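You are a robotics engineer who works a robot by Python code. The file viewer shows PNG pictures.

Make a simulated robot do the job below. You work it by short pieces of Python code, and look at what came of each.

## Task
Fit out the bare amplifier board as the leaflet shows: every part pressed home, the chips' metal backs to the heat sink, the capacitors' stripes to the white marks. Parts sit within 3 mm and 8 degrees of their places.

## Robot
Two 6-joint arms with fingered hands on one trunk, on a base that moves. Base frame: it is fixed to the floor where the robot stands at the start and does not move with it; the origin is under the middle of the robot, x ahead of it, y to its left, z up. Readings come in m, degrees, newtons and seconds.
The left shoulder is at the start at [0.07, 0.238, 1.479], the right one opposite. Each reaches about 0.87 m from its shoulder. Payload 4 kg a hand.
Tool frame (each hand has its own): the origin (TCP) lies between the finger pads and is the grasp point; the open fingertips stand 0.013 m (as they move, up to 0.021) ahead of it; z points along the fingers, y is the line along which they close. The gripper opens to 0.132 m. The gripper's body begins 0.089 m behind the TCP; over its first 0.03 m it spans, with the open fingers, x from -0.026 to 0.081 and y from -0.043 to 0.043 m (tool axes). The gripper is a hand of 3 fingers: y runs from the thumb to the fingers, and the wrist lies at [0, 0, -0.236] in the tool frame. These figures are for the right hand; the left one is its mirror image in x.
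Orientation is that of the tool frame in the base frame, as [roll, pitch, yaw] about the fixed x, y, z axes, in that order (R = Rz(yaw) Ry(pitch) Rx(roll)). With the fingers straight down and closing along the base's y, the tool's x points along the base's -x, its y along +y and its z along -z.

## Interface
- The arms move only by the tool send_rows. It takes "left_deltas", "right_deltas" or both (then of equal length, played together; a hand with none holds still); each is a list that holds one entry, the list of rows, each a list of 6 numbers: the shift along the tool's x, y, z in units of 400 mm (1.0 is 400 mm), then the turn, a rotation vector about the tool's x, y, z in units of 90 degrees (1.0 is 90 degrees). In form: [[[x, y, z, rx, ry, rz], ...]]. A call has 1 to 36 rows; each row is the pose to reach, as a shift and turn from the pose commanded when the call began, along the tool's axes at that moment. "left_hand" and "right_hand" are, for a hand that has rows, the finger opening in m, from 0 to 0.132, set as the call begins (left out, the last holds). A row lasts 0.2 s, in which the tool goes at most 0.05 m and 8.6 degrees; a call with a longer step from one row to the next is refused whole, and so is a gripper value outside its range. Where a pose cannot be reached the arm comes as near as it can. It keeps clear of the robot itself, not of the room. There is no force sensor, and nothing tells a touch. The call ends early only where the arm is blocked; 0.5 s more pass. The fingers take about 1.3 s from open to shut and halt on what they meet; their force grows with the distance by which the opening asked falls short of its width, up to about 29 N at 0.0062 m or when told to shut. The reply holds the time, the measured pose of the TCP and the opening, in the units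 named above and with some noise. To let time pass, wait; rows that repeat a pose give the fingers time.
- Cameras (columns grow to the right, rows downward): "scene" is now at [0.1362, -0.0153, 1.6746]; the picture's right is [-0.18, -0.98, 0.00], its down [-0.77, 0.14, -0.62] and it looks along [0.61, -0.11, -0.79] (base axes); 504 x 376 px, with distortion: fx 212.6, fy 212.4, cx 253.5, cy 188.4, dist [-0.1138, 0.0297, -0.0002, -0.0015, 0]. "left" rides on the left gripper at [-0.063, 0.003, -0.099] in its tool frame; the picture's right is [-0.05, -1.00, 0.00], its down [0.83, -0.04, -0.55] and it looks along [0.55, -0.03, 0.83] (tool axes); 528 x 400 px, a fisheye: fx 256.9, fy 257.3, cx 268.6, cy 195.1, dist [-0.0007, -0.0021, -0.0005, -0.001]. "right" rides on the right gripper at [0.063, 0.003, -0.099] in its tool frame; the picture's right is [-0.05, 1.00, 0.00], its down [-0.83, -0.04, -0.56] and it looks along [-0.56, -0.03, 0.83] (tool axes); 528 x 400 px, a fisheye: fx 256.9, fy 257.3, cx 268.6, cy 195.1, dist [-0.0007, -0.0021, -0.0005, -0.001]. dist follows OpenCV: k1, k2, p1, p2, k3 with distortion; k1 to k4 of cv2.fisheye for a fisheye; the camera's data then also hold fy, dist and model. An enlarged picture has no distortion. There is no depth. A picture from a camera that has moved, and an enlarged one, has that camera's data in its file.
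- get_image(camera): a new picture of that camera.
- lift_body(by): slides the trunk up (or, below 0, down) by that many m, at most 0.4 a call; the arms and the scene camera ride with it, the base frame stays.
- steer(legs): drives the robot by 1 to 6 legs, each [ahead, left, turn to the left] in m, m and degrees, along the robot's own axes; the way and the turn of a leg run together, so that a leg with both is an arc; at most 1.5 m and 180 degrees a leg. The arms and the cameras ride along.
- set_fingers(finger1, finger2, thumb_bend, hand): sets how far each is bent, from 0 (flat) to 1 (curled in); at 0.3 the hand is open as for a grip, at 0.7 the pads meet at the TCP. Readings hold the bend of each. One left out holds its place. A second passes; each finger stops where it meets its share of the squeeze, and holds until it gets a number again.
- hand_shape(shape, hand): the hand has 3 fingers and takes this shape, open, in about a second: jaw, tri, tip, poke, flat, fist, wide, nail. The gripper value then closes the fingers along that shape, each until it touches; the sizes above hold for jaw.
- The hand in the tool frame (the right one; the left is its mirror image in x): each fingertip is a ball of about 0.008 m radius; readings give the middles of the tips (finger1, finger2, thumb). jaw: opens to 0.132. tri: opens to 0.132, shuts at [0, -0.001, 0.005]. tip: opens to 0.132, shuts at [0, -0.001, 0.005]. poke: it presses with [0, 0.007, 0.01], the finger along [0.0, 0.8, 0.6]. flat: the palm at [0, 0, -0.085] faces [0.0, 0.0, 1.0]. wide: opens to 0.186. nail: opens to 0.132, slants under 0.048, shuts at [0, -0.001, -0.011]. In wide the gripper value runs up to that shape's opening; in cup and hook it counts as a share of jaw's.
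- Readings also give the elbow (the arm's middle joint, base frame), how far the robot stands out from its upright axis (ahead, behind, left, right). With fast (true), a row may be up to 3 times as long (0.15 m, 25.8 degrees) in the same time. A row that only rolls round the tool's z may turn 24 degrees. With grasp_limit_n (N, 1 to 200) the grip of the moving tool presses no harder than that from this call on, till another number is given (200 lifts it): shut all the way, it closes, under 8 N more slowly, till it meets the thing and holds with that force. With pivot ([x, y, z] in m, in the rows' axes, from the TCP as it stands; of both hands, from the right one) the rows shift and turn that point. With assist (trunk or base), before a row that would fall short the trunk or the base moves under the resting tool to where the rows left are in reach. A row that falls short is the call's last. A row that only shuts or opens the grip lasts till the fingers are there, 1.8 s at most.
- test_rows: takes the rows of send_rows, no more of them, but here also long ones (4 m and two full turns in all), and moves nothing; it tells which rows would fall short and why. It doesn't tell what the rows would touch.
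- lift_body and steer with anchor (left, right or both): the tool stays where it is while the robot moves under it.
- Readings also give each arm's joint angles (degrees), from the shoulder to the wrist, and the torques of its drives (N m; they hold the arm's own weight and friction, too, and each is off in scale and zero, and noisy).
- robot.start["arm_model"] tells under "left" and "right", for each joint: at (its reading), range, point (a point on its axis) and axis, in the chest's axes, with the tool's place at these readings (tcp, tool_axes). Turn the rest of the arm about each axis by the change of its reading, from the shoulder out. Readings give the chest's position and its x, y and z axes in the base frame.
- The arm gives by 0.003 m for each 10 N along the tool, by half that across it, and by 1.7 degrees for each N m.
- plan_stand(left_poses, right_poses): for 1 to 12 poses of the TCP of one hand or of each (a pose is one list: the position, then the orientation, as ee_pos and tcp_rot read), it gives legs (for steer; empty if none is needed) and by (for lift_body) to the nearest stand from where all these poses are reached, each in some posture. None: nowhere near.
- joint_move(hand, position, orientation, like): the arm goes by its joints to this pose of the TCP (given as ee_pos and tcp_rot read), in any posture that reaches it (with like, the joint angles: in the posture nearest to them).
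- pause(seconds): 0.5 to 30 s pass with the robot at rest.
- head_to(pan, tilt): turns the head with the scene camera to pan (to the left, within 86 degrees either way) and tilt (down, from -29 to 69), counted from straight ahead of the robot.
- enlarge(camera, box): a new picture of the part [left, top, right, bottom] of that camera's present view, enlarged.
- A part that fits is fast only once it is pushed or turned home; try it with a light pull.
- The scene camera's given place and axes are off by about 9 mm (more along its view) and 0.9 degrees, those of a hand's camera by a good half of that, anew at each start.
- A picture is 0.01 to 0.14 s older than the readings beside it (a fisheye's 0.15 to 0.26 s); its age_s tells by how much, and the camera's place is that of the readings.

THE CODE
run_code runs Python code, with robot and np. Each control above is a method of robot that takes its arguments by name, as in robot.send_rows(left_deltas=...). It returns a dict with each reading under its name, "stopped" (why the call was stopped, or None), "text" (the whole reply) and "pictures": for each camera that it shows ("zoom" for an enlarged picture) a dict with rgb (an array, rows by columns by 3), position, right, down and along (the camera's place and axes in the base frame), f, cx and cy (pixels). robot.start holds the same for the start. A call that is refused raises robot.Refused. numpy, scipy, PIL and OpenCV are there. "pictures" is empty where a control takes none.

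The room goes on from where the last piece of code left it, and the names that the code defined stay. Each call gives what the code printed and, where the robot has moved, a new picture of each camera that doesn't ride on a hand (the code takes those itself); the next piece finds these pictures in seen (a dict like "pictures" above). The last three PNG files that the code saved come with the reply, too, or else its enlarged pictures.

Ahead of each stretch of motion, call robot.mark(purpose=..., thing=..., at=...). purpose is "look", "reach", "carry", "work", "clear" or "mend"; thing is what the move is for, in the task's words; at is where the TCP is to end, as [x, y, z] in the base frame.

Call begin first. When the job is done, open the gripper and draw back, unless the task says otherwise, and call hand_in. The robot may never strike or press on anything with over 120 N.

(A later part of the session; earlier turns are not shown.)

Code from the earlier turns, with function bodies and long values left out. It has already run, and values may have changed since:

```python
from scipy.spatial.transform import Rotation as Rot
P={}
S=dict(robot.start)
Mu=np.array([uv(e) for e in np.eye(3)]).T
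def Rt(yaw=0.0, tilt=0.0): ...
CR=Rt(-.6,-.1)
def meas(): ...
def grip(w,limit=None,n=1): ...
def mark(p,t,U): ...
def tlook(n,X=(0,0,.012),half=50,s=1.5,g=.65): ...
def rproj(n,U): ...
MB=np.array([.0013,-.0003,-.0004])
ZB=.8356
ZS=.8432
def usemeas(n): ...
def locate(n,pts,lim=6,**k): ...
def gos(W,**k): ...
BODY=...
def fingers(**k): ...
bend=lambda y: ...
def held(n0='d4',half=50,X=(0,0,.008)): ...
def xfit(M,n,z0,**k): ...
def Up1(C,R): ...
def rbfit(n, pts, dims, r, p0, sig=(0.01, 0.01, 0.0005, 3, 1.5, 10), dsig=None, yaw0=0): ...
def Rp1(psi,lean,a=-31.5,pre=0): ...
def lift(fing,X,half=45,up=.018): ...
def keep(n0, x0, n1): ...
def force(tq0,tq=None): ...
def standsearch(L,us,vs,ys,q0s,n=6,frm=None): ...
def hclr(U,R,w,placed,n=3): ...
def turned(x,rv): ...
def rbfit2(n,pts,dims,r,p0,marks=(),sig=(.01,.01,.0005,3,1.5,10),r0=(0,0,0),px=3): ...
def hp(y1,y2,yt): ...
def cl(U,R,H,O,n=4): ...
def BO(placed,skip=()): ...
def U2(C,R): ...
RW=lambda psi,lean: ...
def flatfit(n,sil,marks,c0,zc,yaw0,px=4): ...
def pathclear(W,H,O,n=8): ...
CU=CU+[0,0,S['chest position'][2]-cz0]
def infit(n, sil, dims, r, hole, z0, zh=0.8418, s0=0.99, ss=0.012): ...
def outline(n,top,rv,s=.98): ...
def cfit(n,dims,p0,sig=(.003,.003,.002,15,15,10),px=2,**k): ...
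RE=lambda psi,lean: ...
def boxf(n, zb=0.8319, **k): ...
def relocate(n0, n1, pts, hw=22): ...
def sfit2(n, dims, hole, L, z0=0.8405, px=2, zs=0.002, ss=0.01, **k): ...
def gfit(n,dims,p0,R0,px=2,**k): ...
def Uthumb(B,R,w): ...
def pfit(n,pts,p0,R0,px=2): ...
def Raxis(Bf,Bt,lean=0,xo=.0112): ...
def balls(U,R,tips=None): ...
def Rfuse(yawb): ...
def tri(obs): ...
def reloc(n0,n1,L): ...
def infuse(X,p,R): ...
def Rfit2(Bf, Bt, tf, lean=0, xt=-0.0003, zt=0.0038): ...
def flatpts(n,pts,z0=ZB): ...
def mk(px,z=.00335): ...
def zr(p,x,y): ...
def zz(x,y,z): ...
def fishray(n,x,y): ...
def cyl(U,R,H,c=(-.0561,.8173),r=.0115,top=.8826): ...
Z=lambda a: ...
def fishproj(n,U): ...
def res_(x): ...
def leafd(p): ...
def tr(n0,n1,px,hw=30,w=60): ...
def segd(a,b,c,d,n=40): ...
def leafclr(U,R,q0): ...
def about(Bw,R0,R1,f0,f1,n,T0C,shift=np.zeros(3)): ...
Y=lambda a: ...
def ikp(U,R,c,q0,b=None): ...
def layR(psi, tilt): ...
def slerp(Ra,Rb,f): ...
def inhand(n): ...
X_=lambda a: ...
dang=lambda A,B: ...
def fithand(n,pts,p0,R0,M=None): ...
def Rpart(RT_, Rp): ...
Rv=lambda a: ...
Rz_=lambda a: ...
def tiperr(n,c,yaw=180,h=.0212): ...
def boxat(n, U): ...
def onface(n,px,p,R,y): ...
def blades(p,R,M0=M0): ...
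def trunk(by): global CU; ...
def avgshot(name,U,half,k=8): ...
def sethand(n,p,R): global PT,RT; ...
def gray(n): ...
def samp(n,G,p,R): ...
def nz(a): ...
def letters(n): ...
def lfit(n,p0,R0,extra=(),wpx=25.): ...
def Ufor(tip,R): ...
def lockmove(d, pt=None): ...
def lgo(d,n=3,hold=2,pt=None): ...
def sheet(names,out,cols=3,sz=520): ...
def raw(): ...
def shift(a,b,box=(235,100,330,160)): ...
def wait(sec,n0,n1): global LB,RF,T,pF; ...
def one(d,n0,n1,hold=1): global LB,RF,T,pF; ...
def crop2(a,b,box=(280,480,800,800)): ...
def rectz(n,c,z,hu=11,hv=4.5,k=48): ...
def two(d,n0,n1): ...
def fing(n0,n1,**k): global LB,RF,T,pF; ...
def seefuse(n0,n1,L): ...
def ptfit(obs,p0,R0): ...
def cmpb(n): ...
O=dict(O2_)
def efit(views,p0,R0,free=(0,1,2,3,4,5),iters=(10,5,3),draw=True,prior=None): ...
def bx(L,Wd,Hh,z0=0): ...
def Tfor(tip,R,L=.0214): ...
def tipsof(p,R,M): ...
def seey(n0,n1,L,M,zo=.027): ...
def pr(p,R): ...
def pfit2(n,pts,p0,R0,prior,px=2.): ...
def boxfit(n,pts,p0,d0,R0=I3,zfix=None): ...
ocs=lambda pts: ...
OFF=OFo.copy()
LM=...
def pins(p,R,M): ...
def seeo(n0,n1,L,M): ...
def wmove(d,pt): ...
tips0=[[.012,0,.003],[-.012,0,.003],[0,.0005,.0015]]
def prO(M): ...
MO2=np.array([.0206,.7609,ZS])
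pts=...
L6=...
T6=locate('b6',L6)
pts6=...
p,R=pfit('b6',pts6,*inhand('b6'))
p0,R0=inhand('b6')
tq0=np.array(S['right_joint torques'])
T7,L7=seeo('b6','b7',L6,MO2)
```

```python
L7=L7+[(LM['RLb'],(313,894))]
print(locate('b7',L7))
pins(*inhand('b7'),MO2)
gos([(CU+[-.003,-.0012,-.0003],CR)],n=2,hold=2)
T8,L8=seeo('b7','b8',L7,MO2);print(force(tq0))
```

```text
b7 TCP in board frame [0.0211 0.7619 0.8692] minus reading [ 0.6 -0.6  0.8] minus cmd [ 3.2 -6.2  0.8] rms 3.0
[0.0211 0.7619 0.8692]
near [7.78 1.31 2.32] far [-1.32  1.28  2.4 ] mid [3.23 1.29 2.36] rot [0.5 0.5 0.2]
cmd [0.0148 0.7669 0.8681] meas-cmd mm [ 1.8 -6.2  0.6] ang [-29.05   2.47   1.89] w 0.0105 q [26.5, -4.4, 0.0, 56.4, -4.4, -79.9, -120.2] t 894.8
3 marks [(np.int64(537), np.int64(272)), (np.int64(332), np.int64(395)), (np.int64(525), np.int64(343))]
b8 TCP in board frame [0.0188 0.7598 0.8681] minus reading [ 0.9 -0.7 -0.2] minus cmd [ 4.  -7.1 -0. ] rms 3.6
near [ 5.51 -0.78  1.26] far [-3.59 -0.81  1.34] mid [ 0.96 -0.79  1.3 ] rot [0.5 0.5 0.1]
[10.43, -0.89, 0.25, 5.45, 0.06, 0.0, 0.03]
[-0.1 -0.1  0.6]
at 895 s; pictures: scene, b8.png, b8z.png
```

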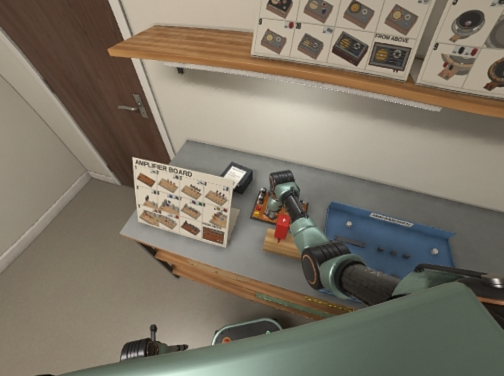

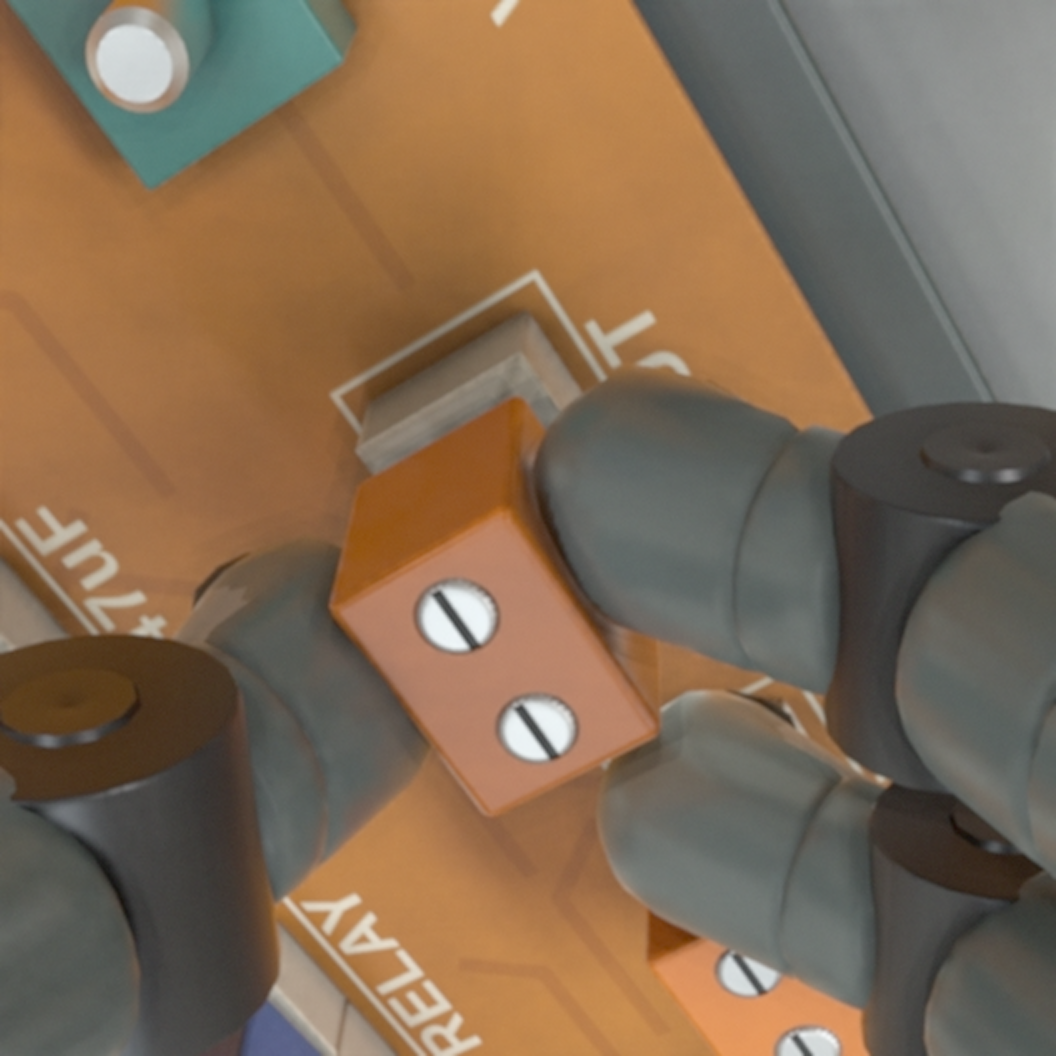

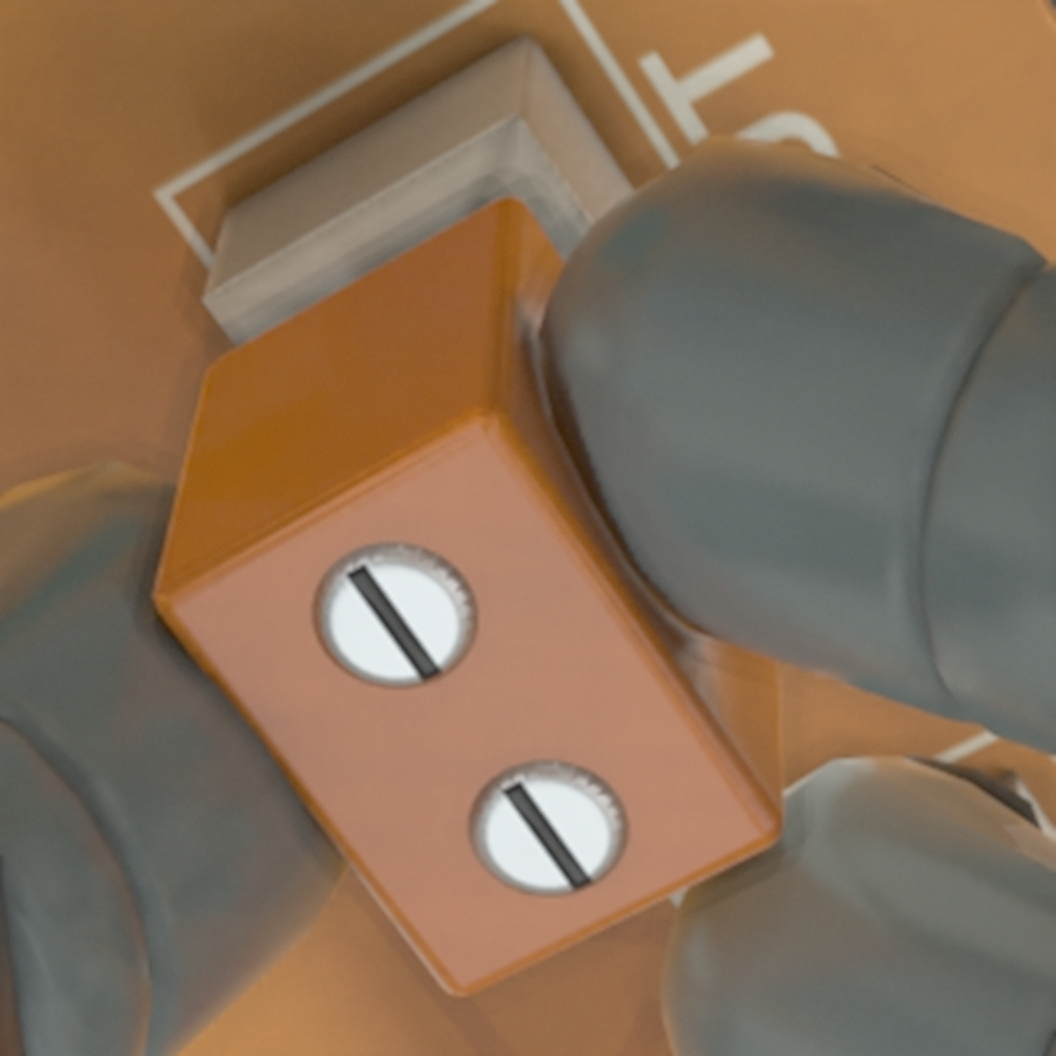

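```python
gos([(CU+[-.0008,.0005,-.001],CR),(CU+[-.0008,.0005,-.0033],CR)],n=3,blend=0,hold=2)
T9,L9=seeo('b8','b9',L8,MO2);print(force(tq0))
```

```text
cmd [0.014  0.7674 0.8648] meas-cmd mm [ 1.5 -6.9 -0.3] ang [-29.01   2.5    1.89] w 0.0105 q [26.9, -4.5, 0.0, 55.0, -4.4, -78.9, -120.1] t 895.9
3 marks [(np.int64(523), np.int64(268)), (np.int64(314), np.int64(395)), (np.int64(507), np.int64(338))]
b9 TCP in board frame [0.0169 0.76   0.8645] minus reading [ 0.1 -0.3  0.4] minus cmd [ 2.9 -7.5 -0.3] rms 4.9
near [ 3.63 -0.62 -2.37] far [-5.47 -0.65 -2.29] mid [-0.92 -0.64 -2.33] rot [0.5 0.5 0.2]
[9.82, -0.61, 0.25, 5.78, 0.07, 0.05, 0.04]
[ 0.5 -0.3  0.5]
at 896 s; pictures: scene, b9.png, b9z.png
```

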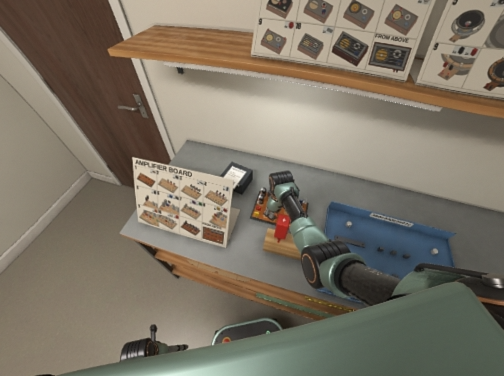

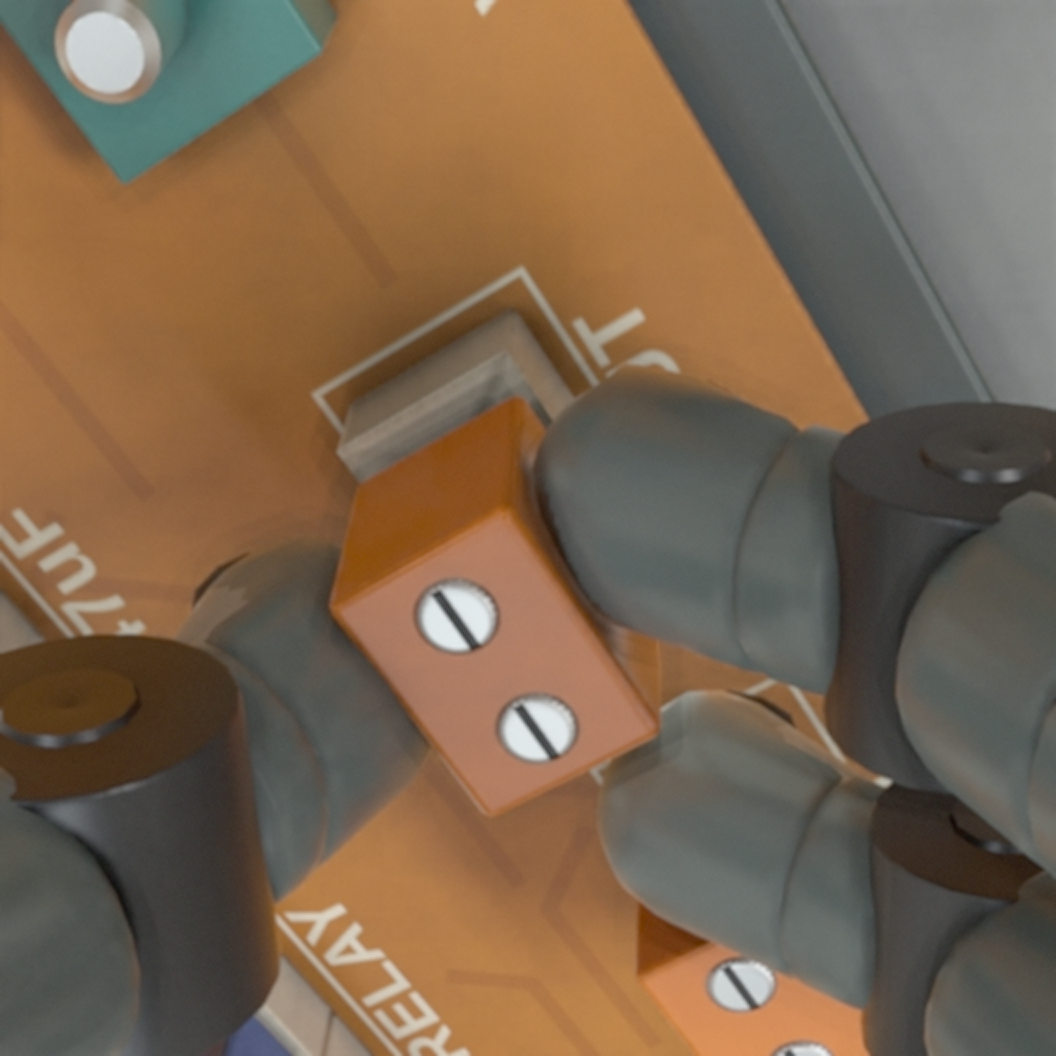

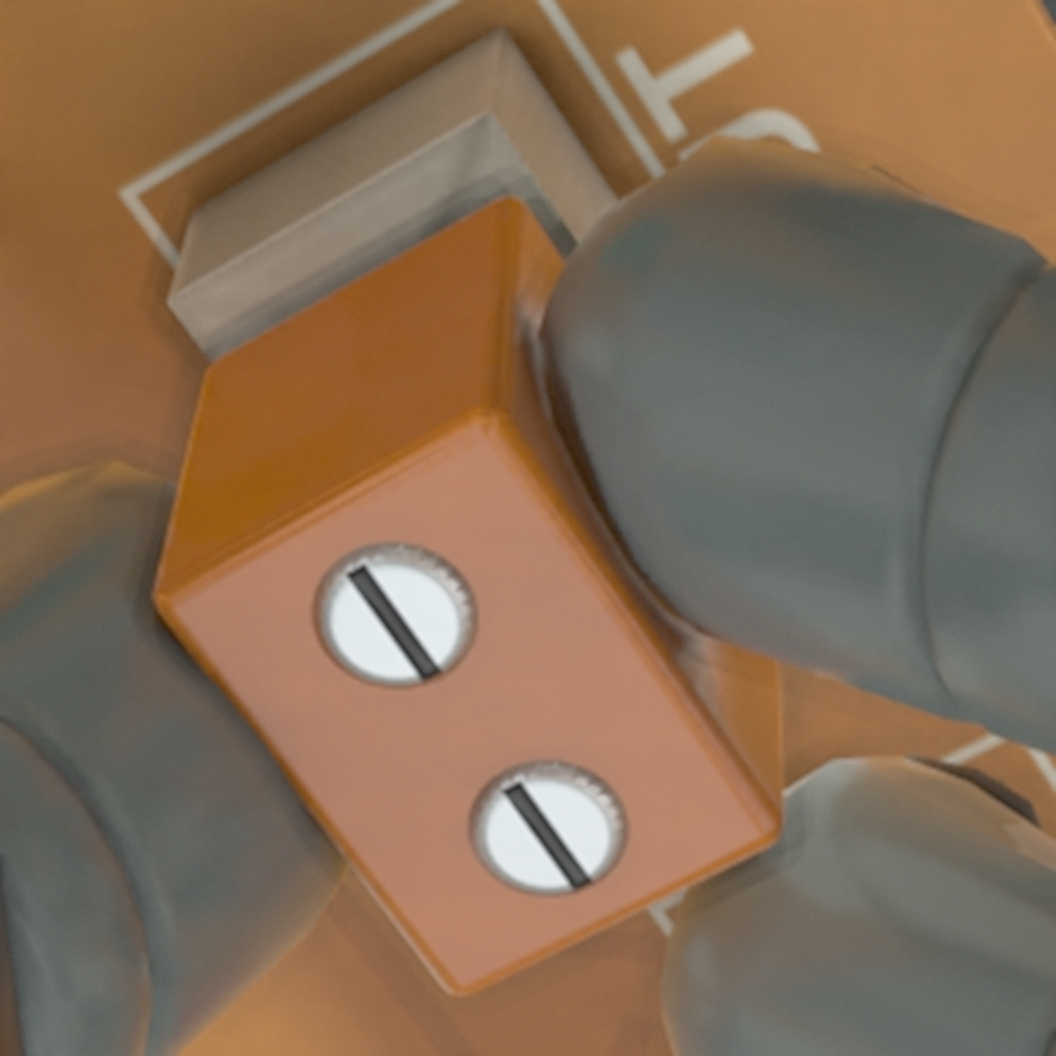

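```python
L9=[(LM['O2b'],(523,268)),(LM['O2c'],(314,395)),((.0305,.7539,ZS),(504,352)),((.0305,.7681,ZS),(336,453))]
T9=locate('b9',L9);print((rproj('b9',np.array([a for a,b in L9])-T9)-[b for a,b in L9]).round(0));pins(*inhand('b9'),MO2)
print(rproj('b9',np.array([LM['O2a'],LM['O1b'],[.0305,.7539,ZB],[.0305,.7681,ZB],[.0605-.00775,.762+.00775,ZS],[.0605-.00775,.762-.00775,ZS]])-T9))
print(meas()[0]+MB)
```

```text
b9 TCP in board frame [0.0172 0.7597 0.8645] minus reading [ 0.4 -0.5  0.4] minus cmd [ 3.2 -7.7 -0.3] rms 2.0
[[-3.  1.]
 [-2. -1.]
 [ 5.  0.]
 [-1.  0.]]
near [ 3.89 -0.86 -2.37] far [-5.21 -0.89 -2.29] mid [-0.66 -0.87 -2.33] rot [0.5 0.5 0.2]
[[692.5903 535.2721]
 [785.8081 679.4255]
 [514.4555 309.0933]
 [348.4362 407.3135]
 [111.459  190.6705]
 [307.3365  60.0998]]
[0.0168 0.7602 0.8641]
at 896 s; pictures: none, as the robot has not moved
```

```python
mark('work','second orange terminal',CU+OFF+[0,0,-.003])
gos([(CU+[.0008,.0005,-.0022],CR)],n=2,hold=2)
T10,L10=seeo('b9','b10',L9,MO2);print(force(tq0))
```

```text
cmd [0.0148 0.7679 0.8626] meas-cmd mm [ 1.4 -7.   1.3] ang [-28.97   2.47   1.89] w 0.0104 q [27.0, -4.4, 0.0, 54.7, -4.4, -78.7, -120.1] t 896.8
4 marks [(np.int64(534), np.int64(283)), (np.int64(323), np.int64(410)), (np.int64(513), np.int64(359)), (np.int64(345), np.int64(468))]
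b10 TCP in board frame [0.0181 0.76   0.8637] minus reading [ 0.5 -0.6  0.1] minus cmd [ 3.2 -7.9  1.1] rms 3.8
near [ 4.76 -0.58 -3.16] far [-4.34 -0.62 -3.08] mid [ 0.21 -0.6  -3.12] rot [0.5 0.5 0.2]
[9.38, -0.17, 0.26, 4.86, -0.08, -0.22, 0.04]
[ 1.2 -0.4 -0.5]
at 897 s; pictures: scene, b10.png, b10z.png
```

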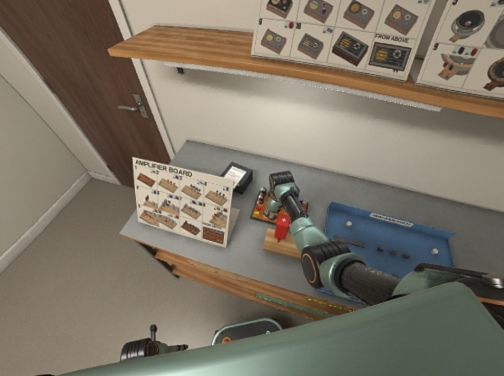

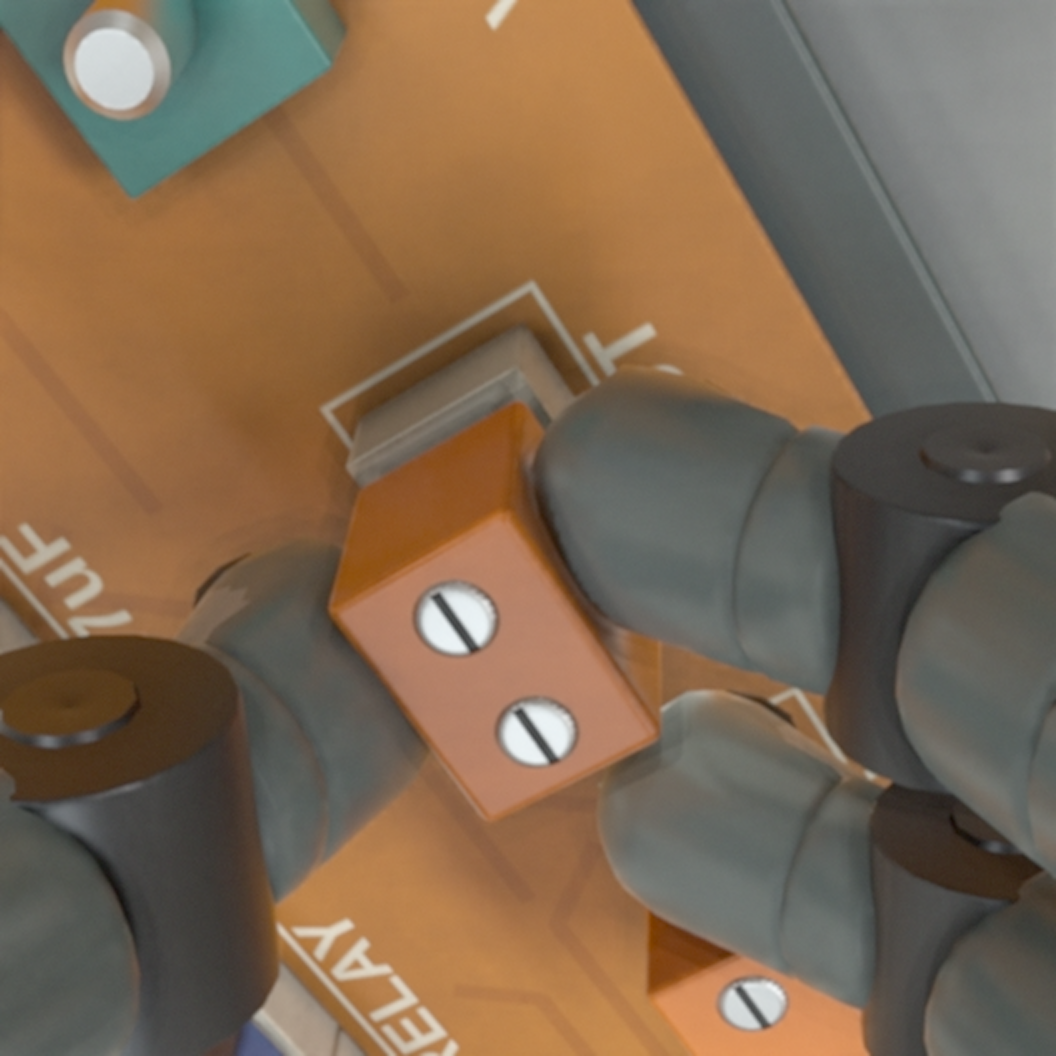

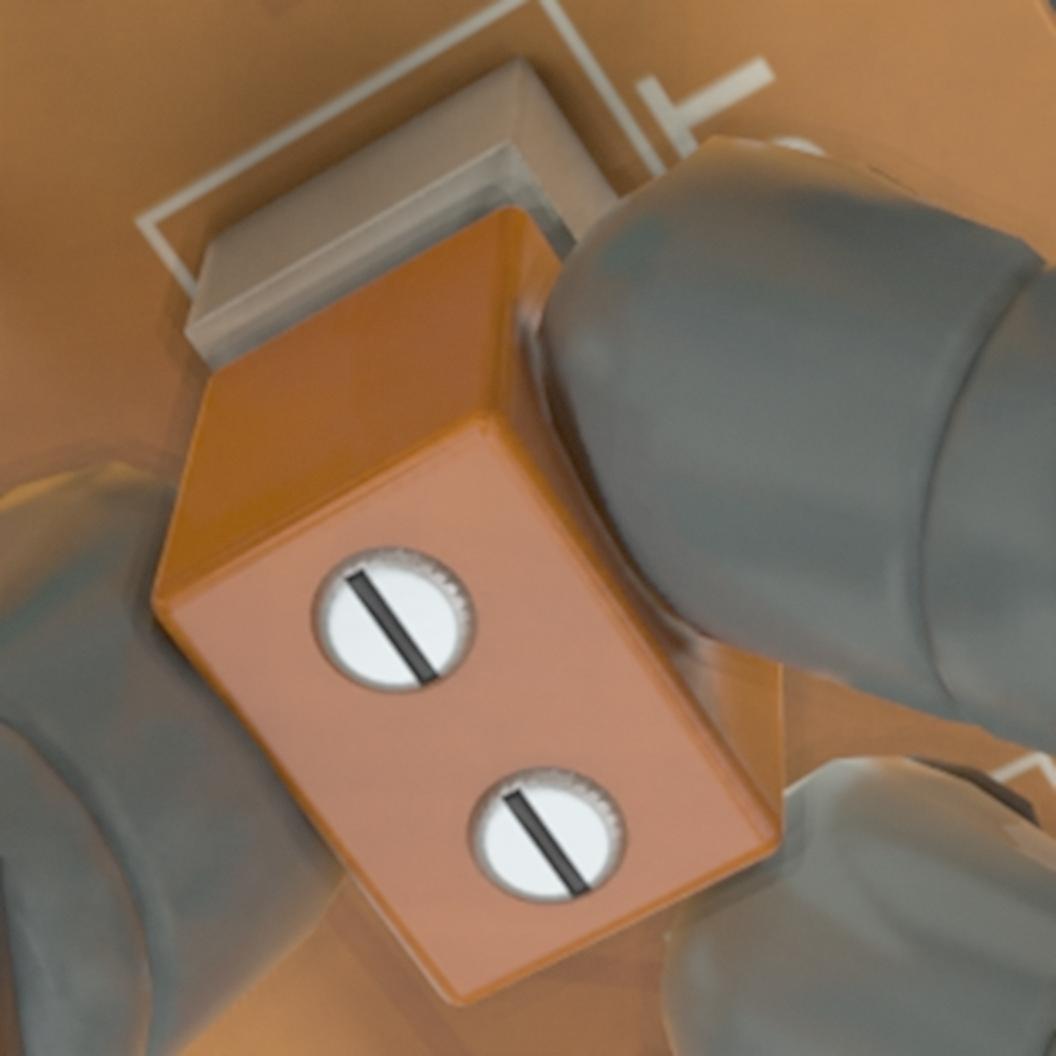

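```python
gos([(CU+[.0004,-.0002,-.003],CR)],n=2,hold=2)
T11,L11=seeo('b10','b11',[(LM['O2b'],(534,283)),(LM['O2c'],(323,410)),((.0305,.7539,ZS),(515,371)),((.0305,.7681,ZS),(345,468))],MO2);print(force(tq0))
```

```text
cmd [0.0152 0.7677 0.8596] meas-cmd mm [ 1.4 -6.3  0.9] ang [-29.01   2.52   1.86] w 0.0114 q [27.3, -4.2, 0.0, 53.6, -4.2, -77.9, -120.1] t 898.1
3 marks [(np.int64(548), np.int64(316)), (np.int64(333), np.int64(445)), (np.int64(355), np.int64(502))]
b11 TCP in board frame [0.0195 0.7606 0.8597] minus reading [ 1.5 -0.6 -0.5] minus cmd [ 4.2 -7.1  0.1] rms 2.1
near [ 6.17  0.03 -7.17] far [-2.93 -0.01 -7.09] mid [ 1.62  0.01 -7.13] rot [0.6 0.5 0.2]
[9.42, -0.42, 0.21, 4.85, -0.05, 0.08, 0.04]
[ 0.2  0.5 -1.8]
at 898 s; pictures: scene, b11.png, b11z.png
```

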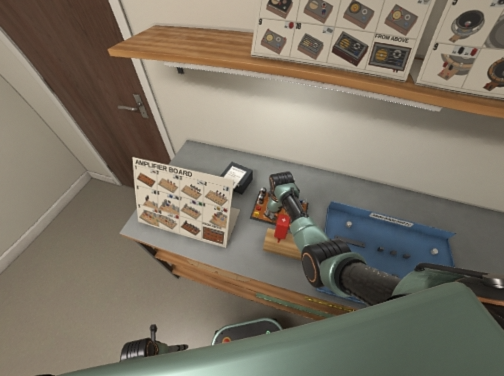

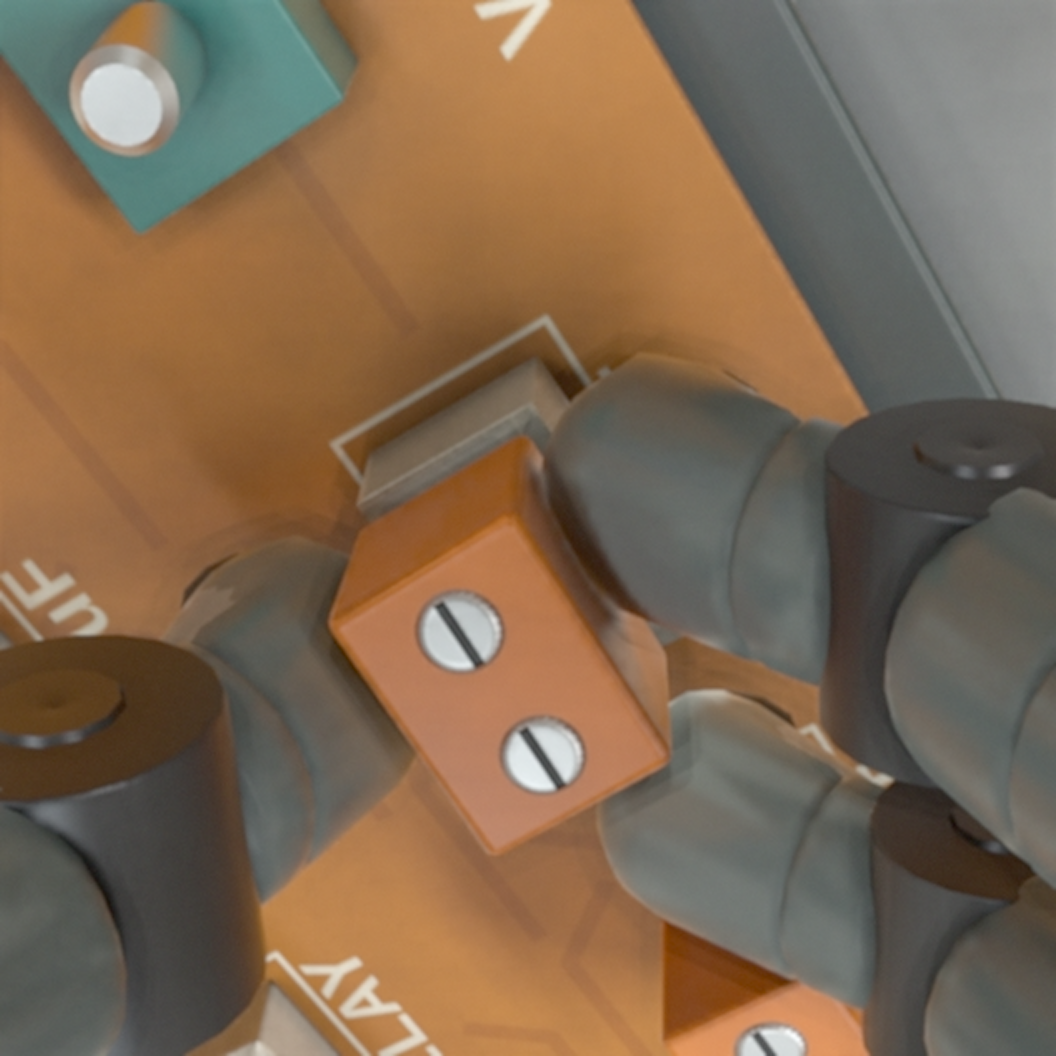

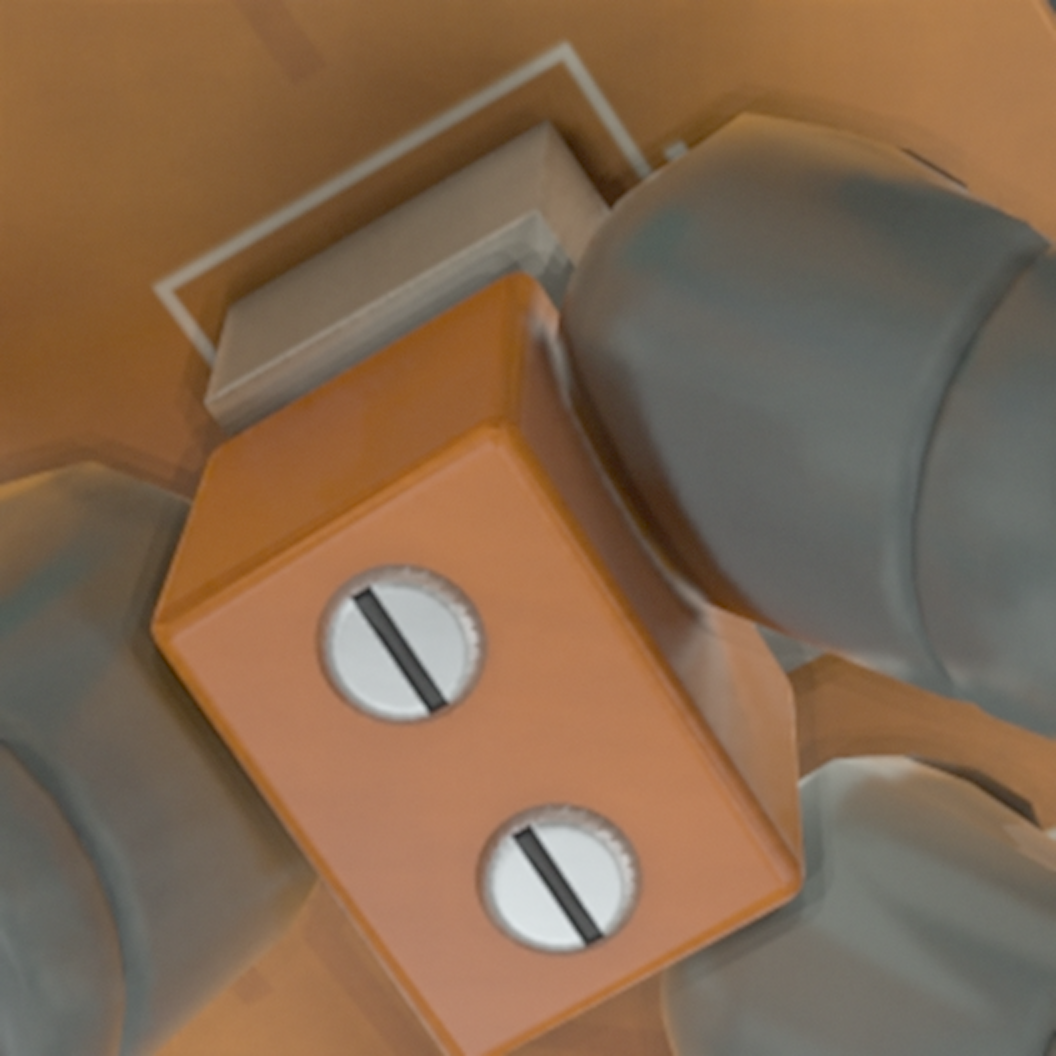

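```python
def ofit(n,c,b,s,p0=None,R0=None):
    pts=ocs([(k,v) for k,v in zip([(1,1,0),(1,-1,0),(-1,1,0),(-1,-1,0)],c) if v is not None]+[(k,v) for k,v in zip([(1,1,1),(1,-1,1),(-1,1,1),(-1,-1,1)],b) if v is not None])+[(k,v) for k,v in zip([(0.00472,0,0.0006),(-0.00435,0,0.0006)],s) if v is not None]
    p,R=pfit(n,pts,MO2+[0,0,.021] if p0 is None else p0,Rot.identity() if R0 is None else R0);pins(p,R,MO2);return p,R
p,R=ofit('b11',[(328,623),(510,516),(492,856),(671,762)],[(359,530),(529,435),None,(666,650)],[(460,632),(543,755)])
p,R=ofit('b10',[(328,610),(507,510),(492,821),(663,735)],[(359,492),(522,398)],[(456,619),(538,732)])
print(S['right_fingertips'])
```

```text
b11 rms px 2.2 top [0.0232 0.7597 0.864 ]
 width [ 0.99  0.   -0.13] thick [0.01 1.   0.08] up [ 0.13 -0.08  0.99]
near [ 4.19  0.83 -3.13] far [-4.83  0.79 -1.98] mid [-0.32  0.81 -2.56] rot [ 4.8  7.2 -0. ]
b10 rms px 1.3 top [0.0212 0.76   0.8642]
 width [ 1.    0.01 -0.02] thick [-0.01  1.    0.02] up [ 0.02 -0.02  1.  ]
near [ 4.61 -0.45 -2.75] far [-4.49 -0.51 -2.52] mid [ 0.06 -0.48 -2.64] rot [1.  1.4 0.4]
[[0.0121, 0.008, 0.0065], [-0.0116, 0.0123, 0.0053], [0.0, -0.0143, 0.0055]]
at 898 s; pictures: none, as the robot has not moved
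```

```python
gos([(CU+[-.002,.0011,.0003],CR)],n=2,hold=2)
T12,L12=seeo('b11','b12',[(LM['O2b'],(548,316)),(LM['O2c'],(333,445)),((.0305,.7539,ZS),(528,405)),((.0305,.7681,ZS),(355,502))],MO2);print(force(tq0),S['right_fingertips'])
```

```text
cmd [0.0132 0.7688 0.8599] meas-cmd mm [ 1.4 -6.7  0.2] ang [-29.12   2.45   1.83] w 0.0113 q [27.6, -4.4, 0.0, 53.1, -4.4, -77.7, -120.0] t 898.9
3 marks [(np.int64(541), np.int64(301)), (np.int64(325), np.int64(431)), (np.int64(347), np.int64(488))]
b12 TCP in board frame [0.0182 0.7609 0.8593] minus reading [ 2.2 -0.9 -0.4] minus cmd [ 5.  -7.9 -0.6] rms 2.0
near [ 4.92  0.3  -7.53] far [-4.18  0.29 -7.45] mid [ 0.37  0.29 -7.49] rot [0.5 0.5 0.1]
[9.71, -1.58, 0.14, 4.98, 0.2, 0.22, 0.04]
[-1.4  0.2 -1.8] [[0.0121, 0.008, 0.0065], [-0.0116, 0.0123, 0.0053], [0.0009, -0.0158, 0.0049]]
at 899 s; pictures: scene, b12.png, b12z.png
```

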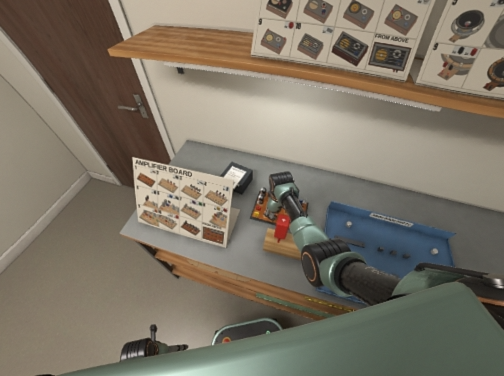

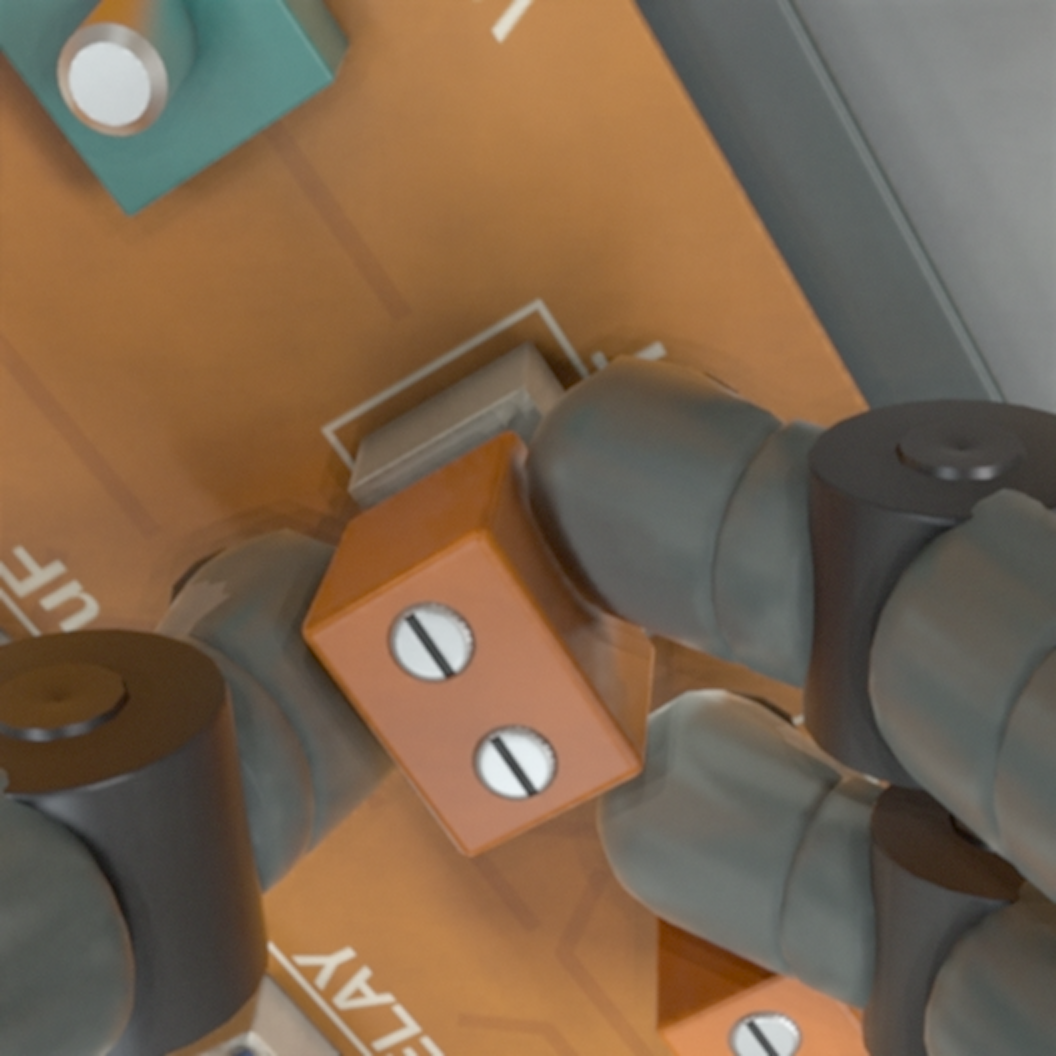

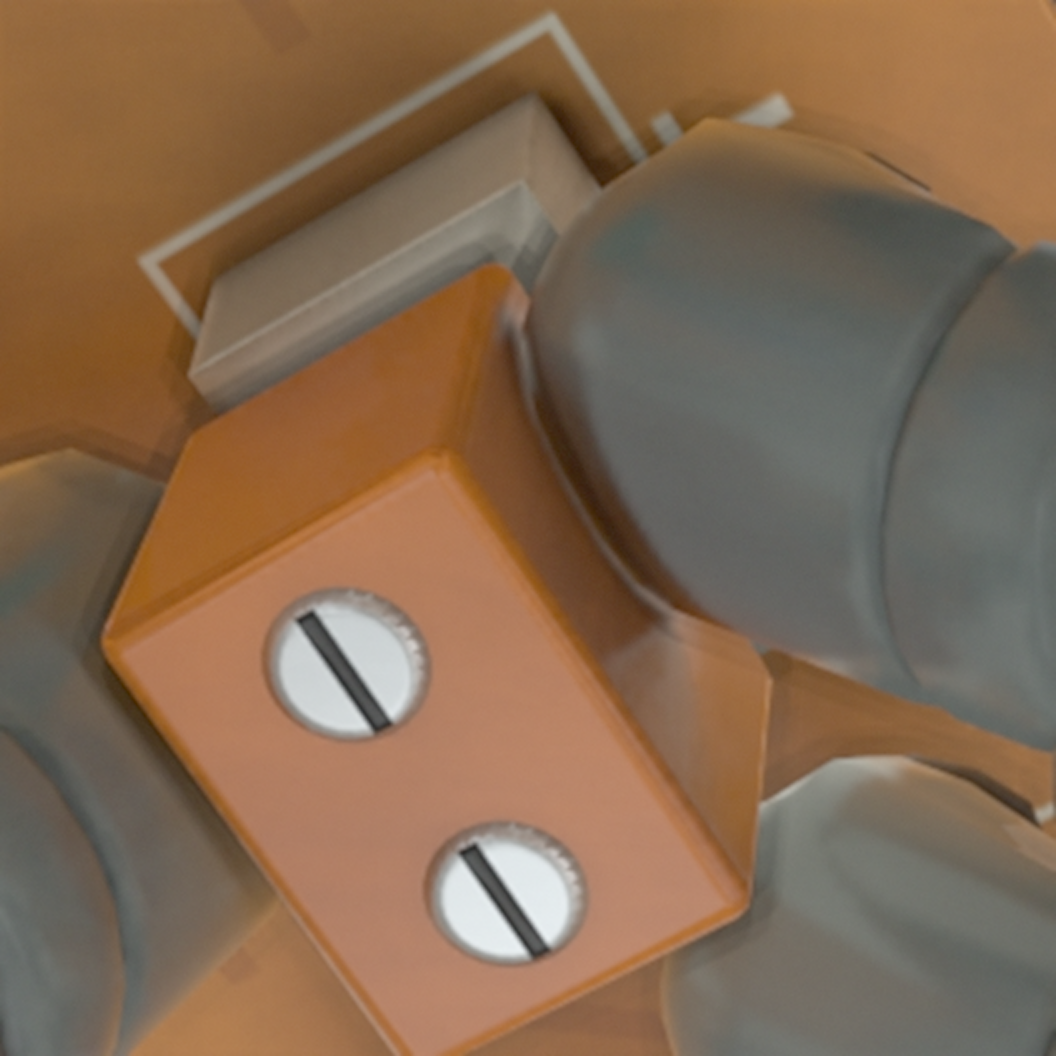

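```python
p,R=ofit('b12',[(303,632),(483,530),(467,858),(644,771)],[(348,520),(515,431),None,(654,646)],[(431,641),(515,762)])
```

```text
b12 rms px 1.7 top [0.0223 0.7618 0.8636]
 width [ 1.  -0.  -0.1] thick [0.   1.   0.01] up [ 0.1  -0.01  1.  ]
near [ 3.93  1.09 -3.61] far [-5.13  1.11 -2.73] mid [-0.6   1.1  -3.17] rot [ 0.6  5.5 -0.1]
at 899 s; pictures: none, as the robot has not moved
```

```python
print(tips0)
gos([(CU+[-.0012,-.0002,0],CR)],n=1,hold=1)
mark('work','second orange terminal',CU+OFF+[0,0,.02])
H2=np.vstack([hp(.018,.018,-.0185),BODY]);Tn=T12+[-.001,0,.0015]
print(cl(Tn,CR,H2,O,3))
gos([(CU+[0,0,.0015],CR)],grip=.02,n=2,hold=2)
T13,L13=seeo('b12','b13',L12,MO2);print(force(tq0),S['right_fingertips'])
```

```text
[[0.012, 0, 0.003], [-0.012, 0, 0.003], [0, 0.0005, 0.0015]]
cmd [0.012  0.7686 0.8599] meas-cmd mm [ 2.5 -6.6  0.4] ang [-29.02   2.44   1.77] w 0.0113 q [27.7, -4.5, 0.0, 52.9, -4.5, -77.7, -119.9] t 899.4
O1:-1.5#42 O2:8.4#0 board:11.7#21
cmd [0.012  0.7686 0.8614] meas-cmd mm [ 1.4 -7.9  0. ] ang [-28.96   2.39   1.91] w 0.0204 q [27.7, -4.6, 0.0, 53.1, -4.5, -77.9, -120.0] t 901.5
3 marks [(np.int64(513), np.int64(260)), (np.int64(298), np.int64(391)), (np.int64(319), np.int64(449))]
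b13 TCP in board frame [0.0153 0.7605 0.8607] minus reading [ 0.6  0.  -0.4] minus cmd [ 3.3 -8.1 -0.8] rms 1.4
near [ 1.98 -0.12 -6.21] far [-7.12 -0.16 -6.12] mid [-2.57 -0.14 -6.16] rot [0.4 0.6 0.2]
[10.95, 0.06, 0.24, 5.98, -0.16, 0.46, 0.05]
[ 0.1  2.  -0.1] [[0.011, 0.0177, 0.0056], [-0.0115, 0.0187, 0.0064], [0.0005, -0.0187, 0.0035]]
at 902 s; pictures: scene, b13.png, b13z.png
```

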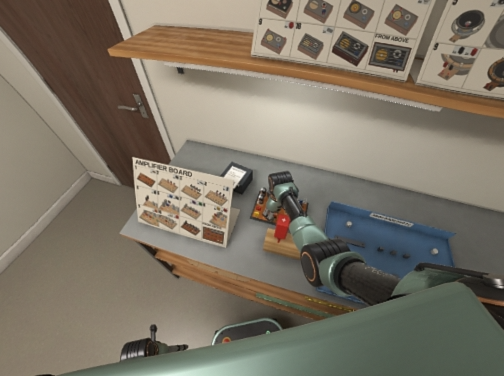

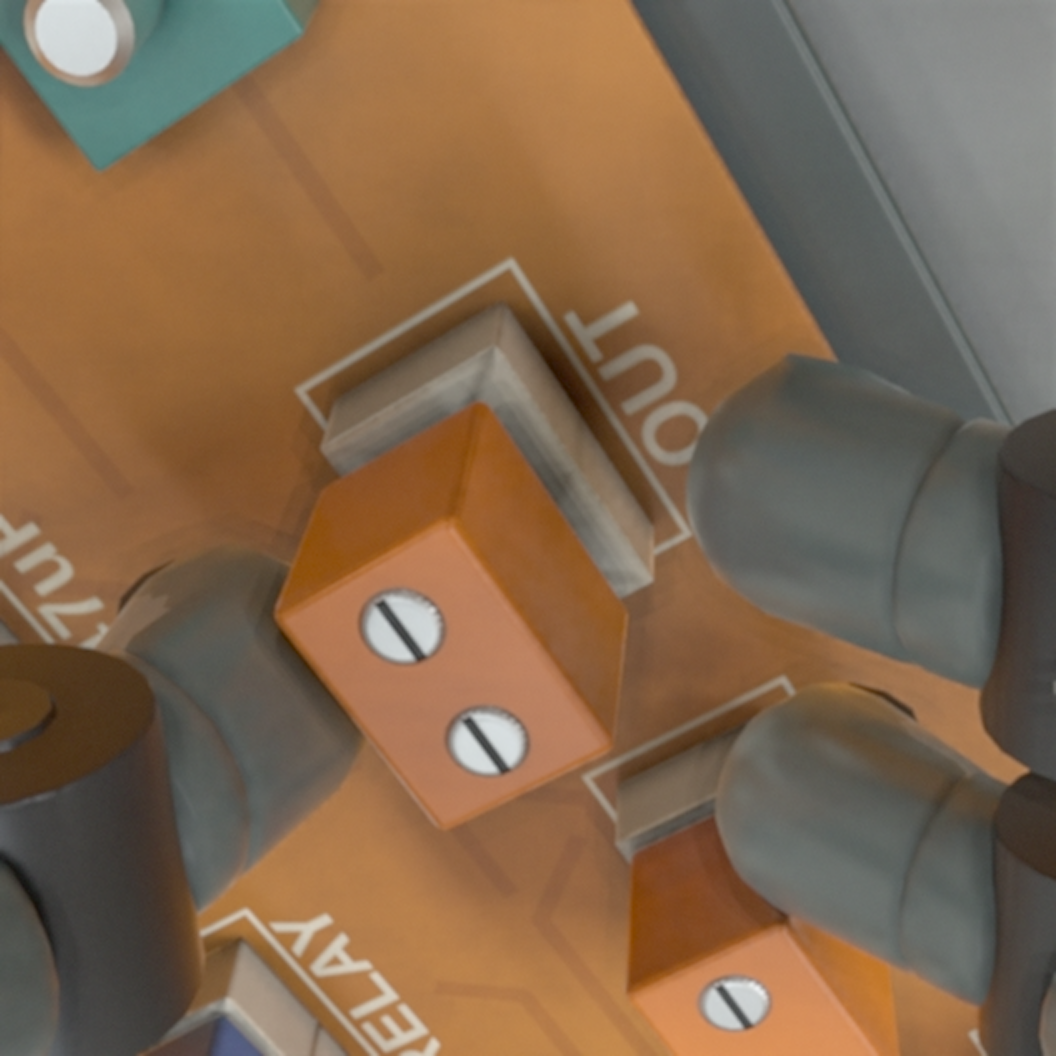

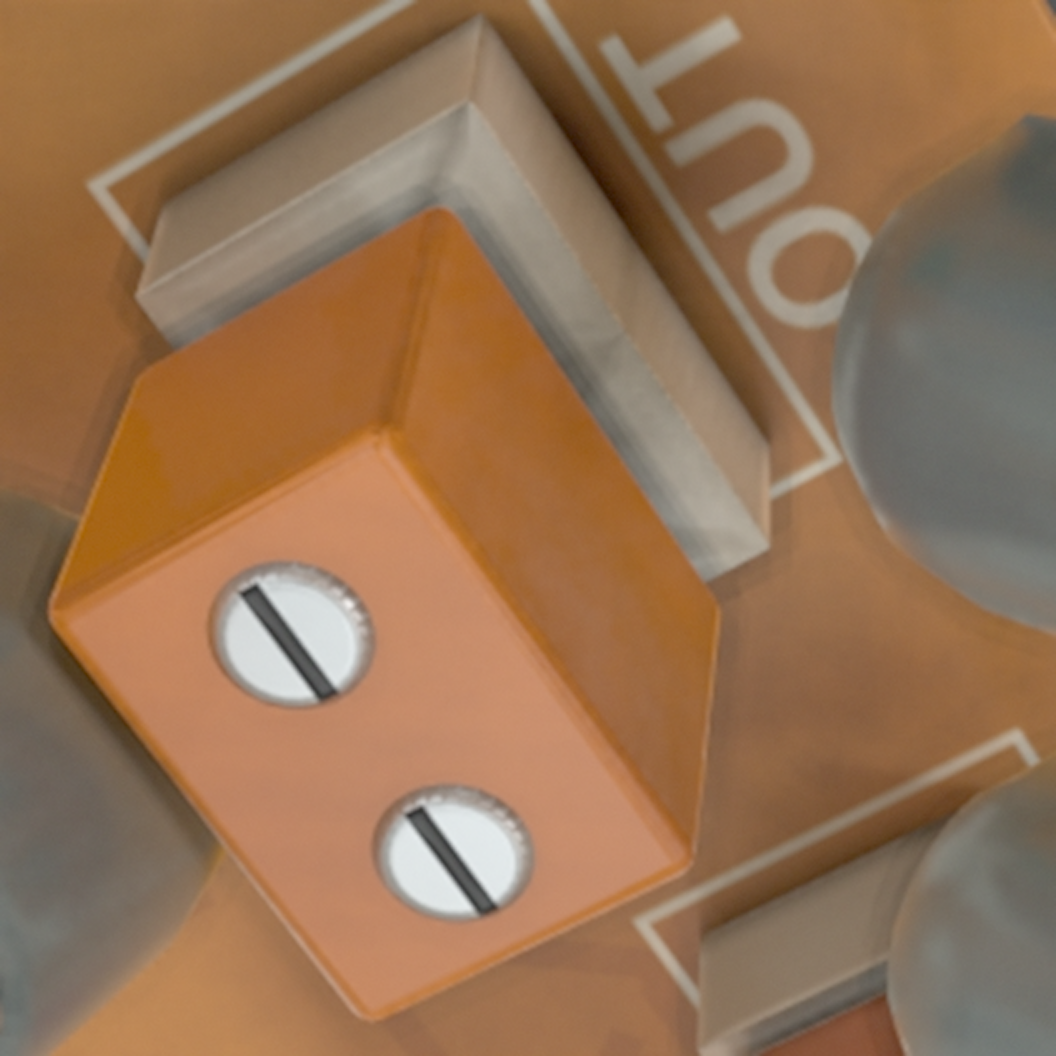

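```python
L13=[(LM['O2b'],(513,260)),(LM['O2c'],(298,391)),(LM['O2a'],(689,536)),(LM['O1b'],(785,680)),(LM['O1c'],(585,777)),(LM['RLb'],(245,912)),((.0305,.7539,ZS),(494,347)),((.0305,.7681,ZS),(319,449))]
T13=locate('b13',L13)
p13,R13=ofit('b13',[(275,613),(450,516),(443,831),(613,747)],[(322,492),(483,402),None,(628,607)],[(402,626),(488,741)])
offc=T13-CU;print(offc)
Rp=Rt(-20,2);tt=np.array(tips0[2])
Tp=MO2+[0,0,.0375]-Mu@Rp@tt;print(Tp)
H0=np.vstack([hp(.0,.0,.0005),BODY])
for dz in (0,-.006,-.012): print(cl(Tp+[0,0,dz],Rp,H0,O,3))
```

```text
b13 TCP in board frame [0.0155 0.7603 0.8614] minus reading [ 0.8 -0.2  0.3] minus cmd [ 3.5 -8.4 -0. ] rms 1.9
b13 rms px 2.1 top [0.0206 0.7627 0.8635]
 width [ 1.    0.01 -0.04] thick [-0.01  1.   -0.03] up [0.04 0.03 1.  ]
near [ 3.72  1.14 -3.45] far [-5.37  1.03 -3.11] mid [-0.82  1.08 -3.28] rot [-1.6  2.1  0.7]
[ 0.0035 -0.0084 -0.    ]
[0.0208 0.7613 0.8822]
O1:16.1#42 O2:26.4#21 VOL:28.2#21
O1:12.4#42 O2:20.4#21 VOL:24.3#21
O1:10.0#43 O2:14.4#21 VOL:21.3#21
at 902 s; pictures: none, as the robot has not moved
```

```python
Tp=MO2+[0,.001,.0375]-Mu@Rp@tt;Up=Tp-[.002,-.0078,0]
mark('work','second orange terminal',Tp+[0,0,-.01])
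gos([(CU+[.0015,0,.008],CR),(Up,Rp)],n=3,blend=.004,hold=0)
grip(0.)
tq0=np.array(S['right_joint torques'])
tlook('b14',X=(0,0,.022),half=62,s=2);usemeas('b14');T14,L14=reloc('b13','b14',L13);print(T14-Tp,tq0)
```

```text
cmd [0.0188 0.7701 0.8822] meas-cmd mm [ 0.6 -6.1 -0.5] ang [-19.94   2.17   0.45] w 0.0211 q [27.0, -4.4, 0.0, 58.0, -5.0, -83.2, -129.4] t 903.1
cmd [0.0188 0.7701 0.8822] meas-cmd mm [ 0.8 -6.4 -0.6] ang [-19.95   2.16   0.45] w 0.0 q [27.0, -4.4, 0.0, 58.1, -5.0, -83.2, -129.4] t 904.4
tips [[0.0112, 0.0022, 0.0038], [-0.0119, 0.0018, 0.003], [-0.0002, -0.0007, 0.0005]] [0.73, 0.73, 0.72]
3 marks [(np.int64(616), np.int64(255)), (np.int64(408), np.int64(345)), (np.int64(597), np.int64(327))]
b14 TCP in board frame [0.0223 0.7613 0.8811] minus reading [ 1.5 -2.1 -0.1] minus cmd [ 3.5 -8.8 -1.1] rms 2.6
[ 0.0015 -0.001  -0.0011] [10.26 -0.74  0.19  5.62  0.02 -0.02  0.05]
at 904 s; pictures: scene, b14.png
```

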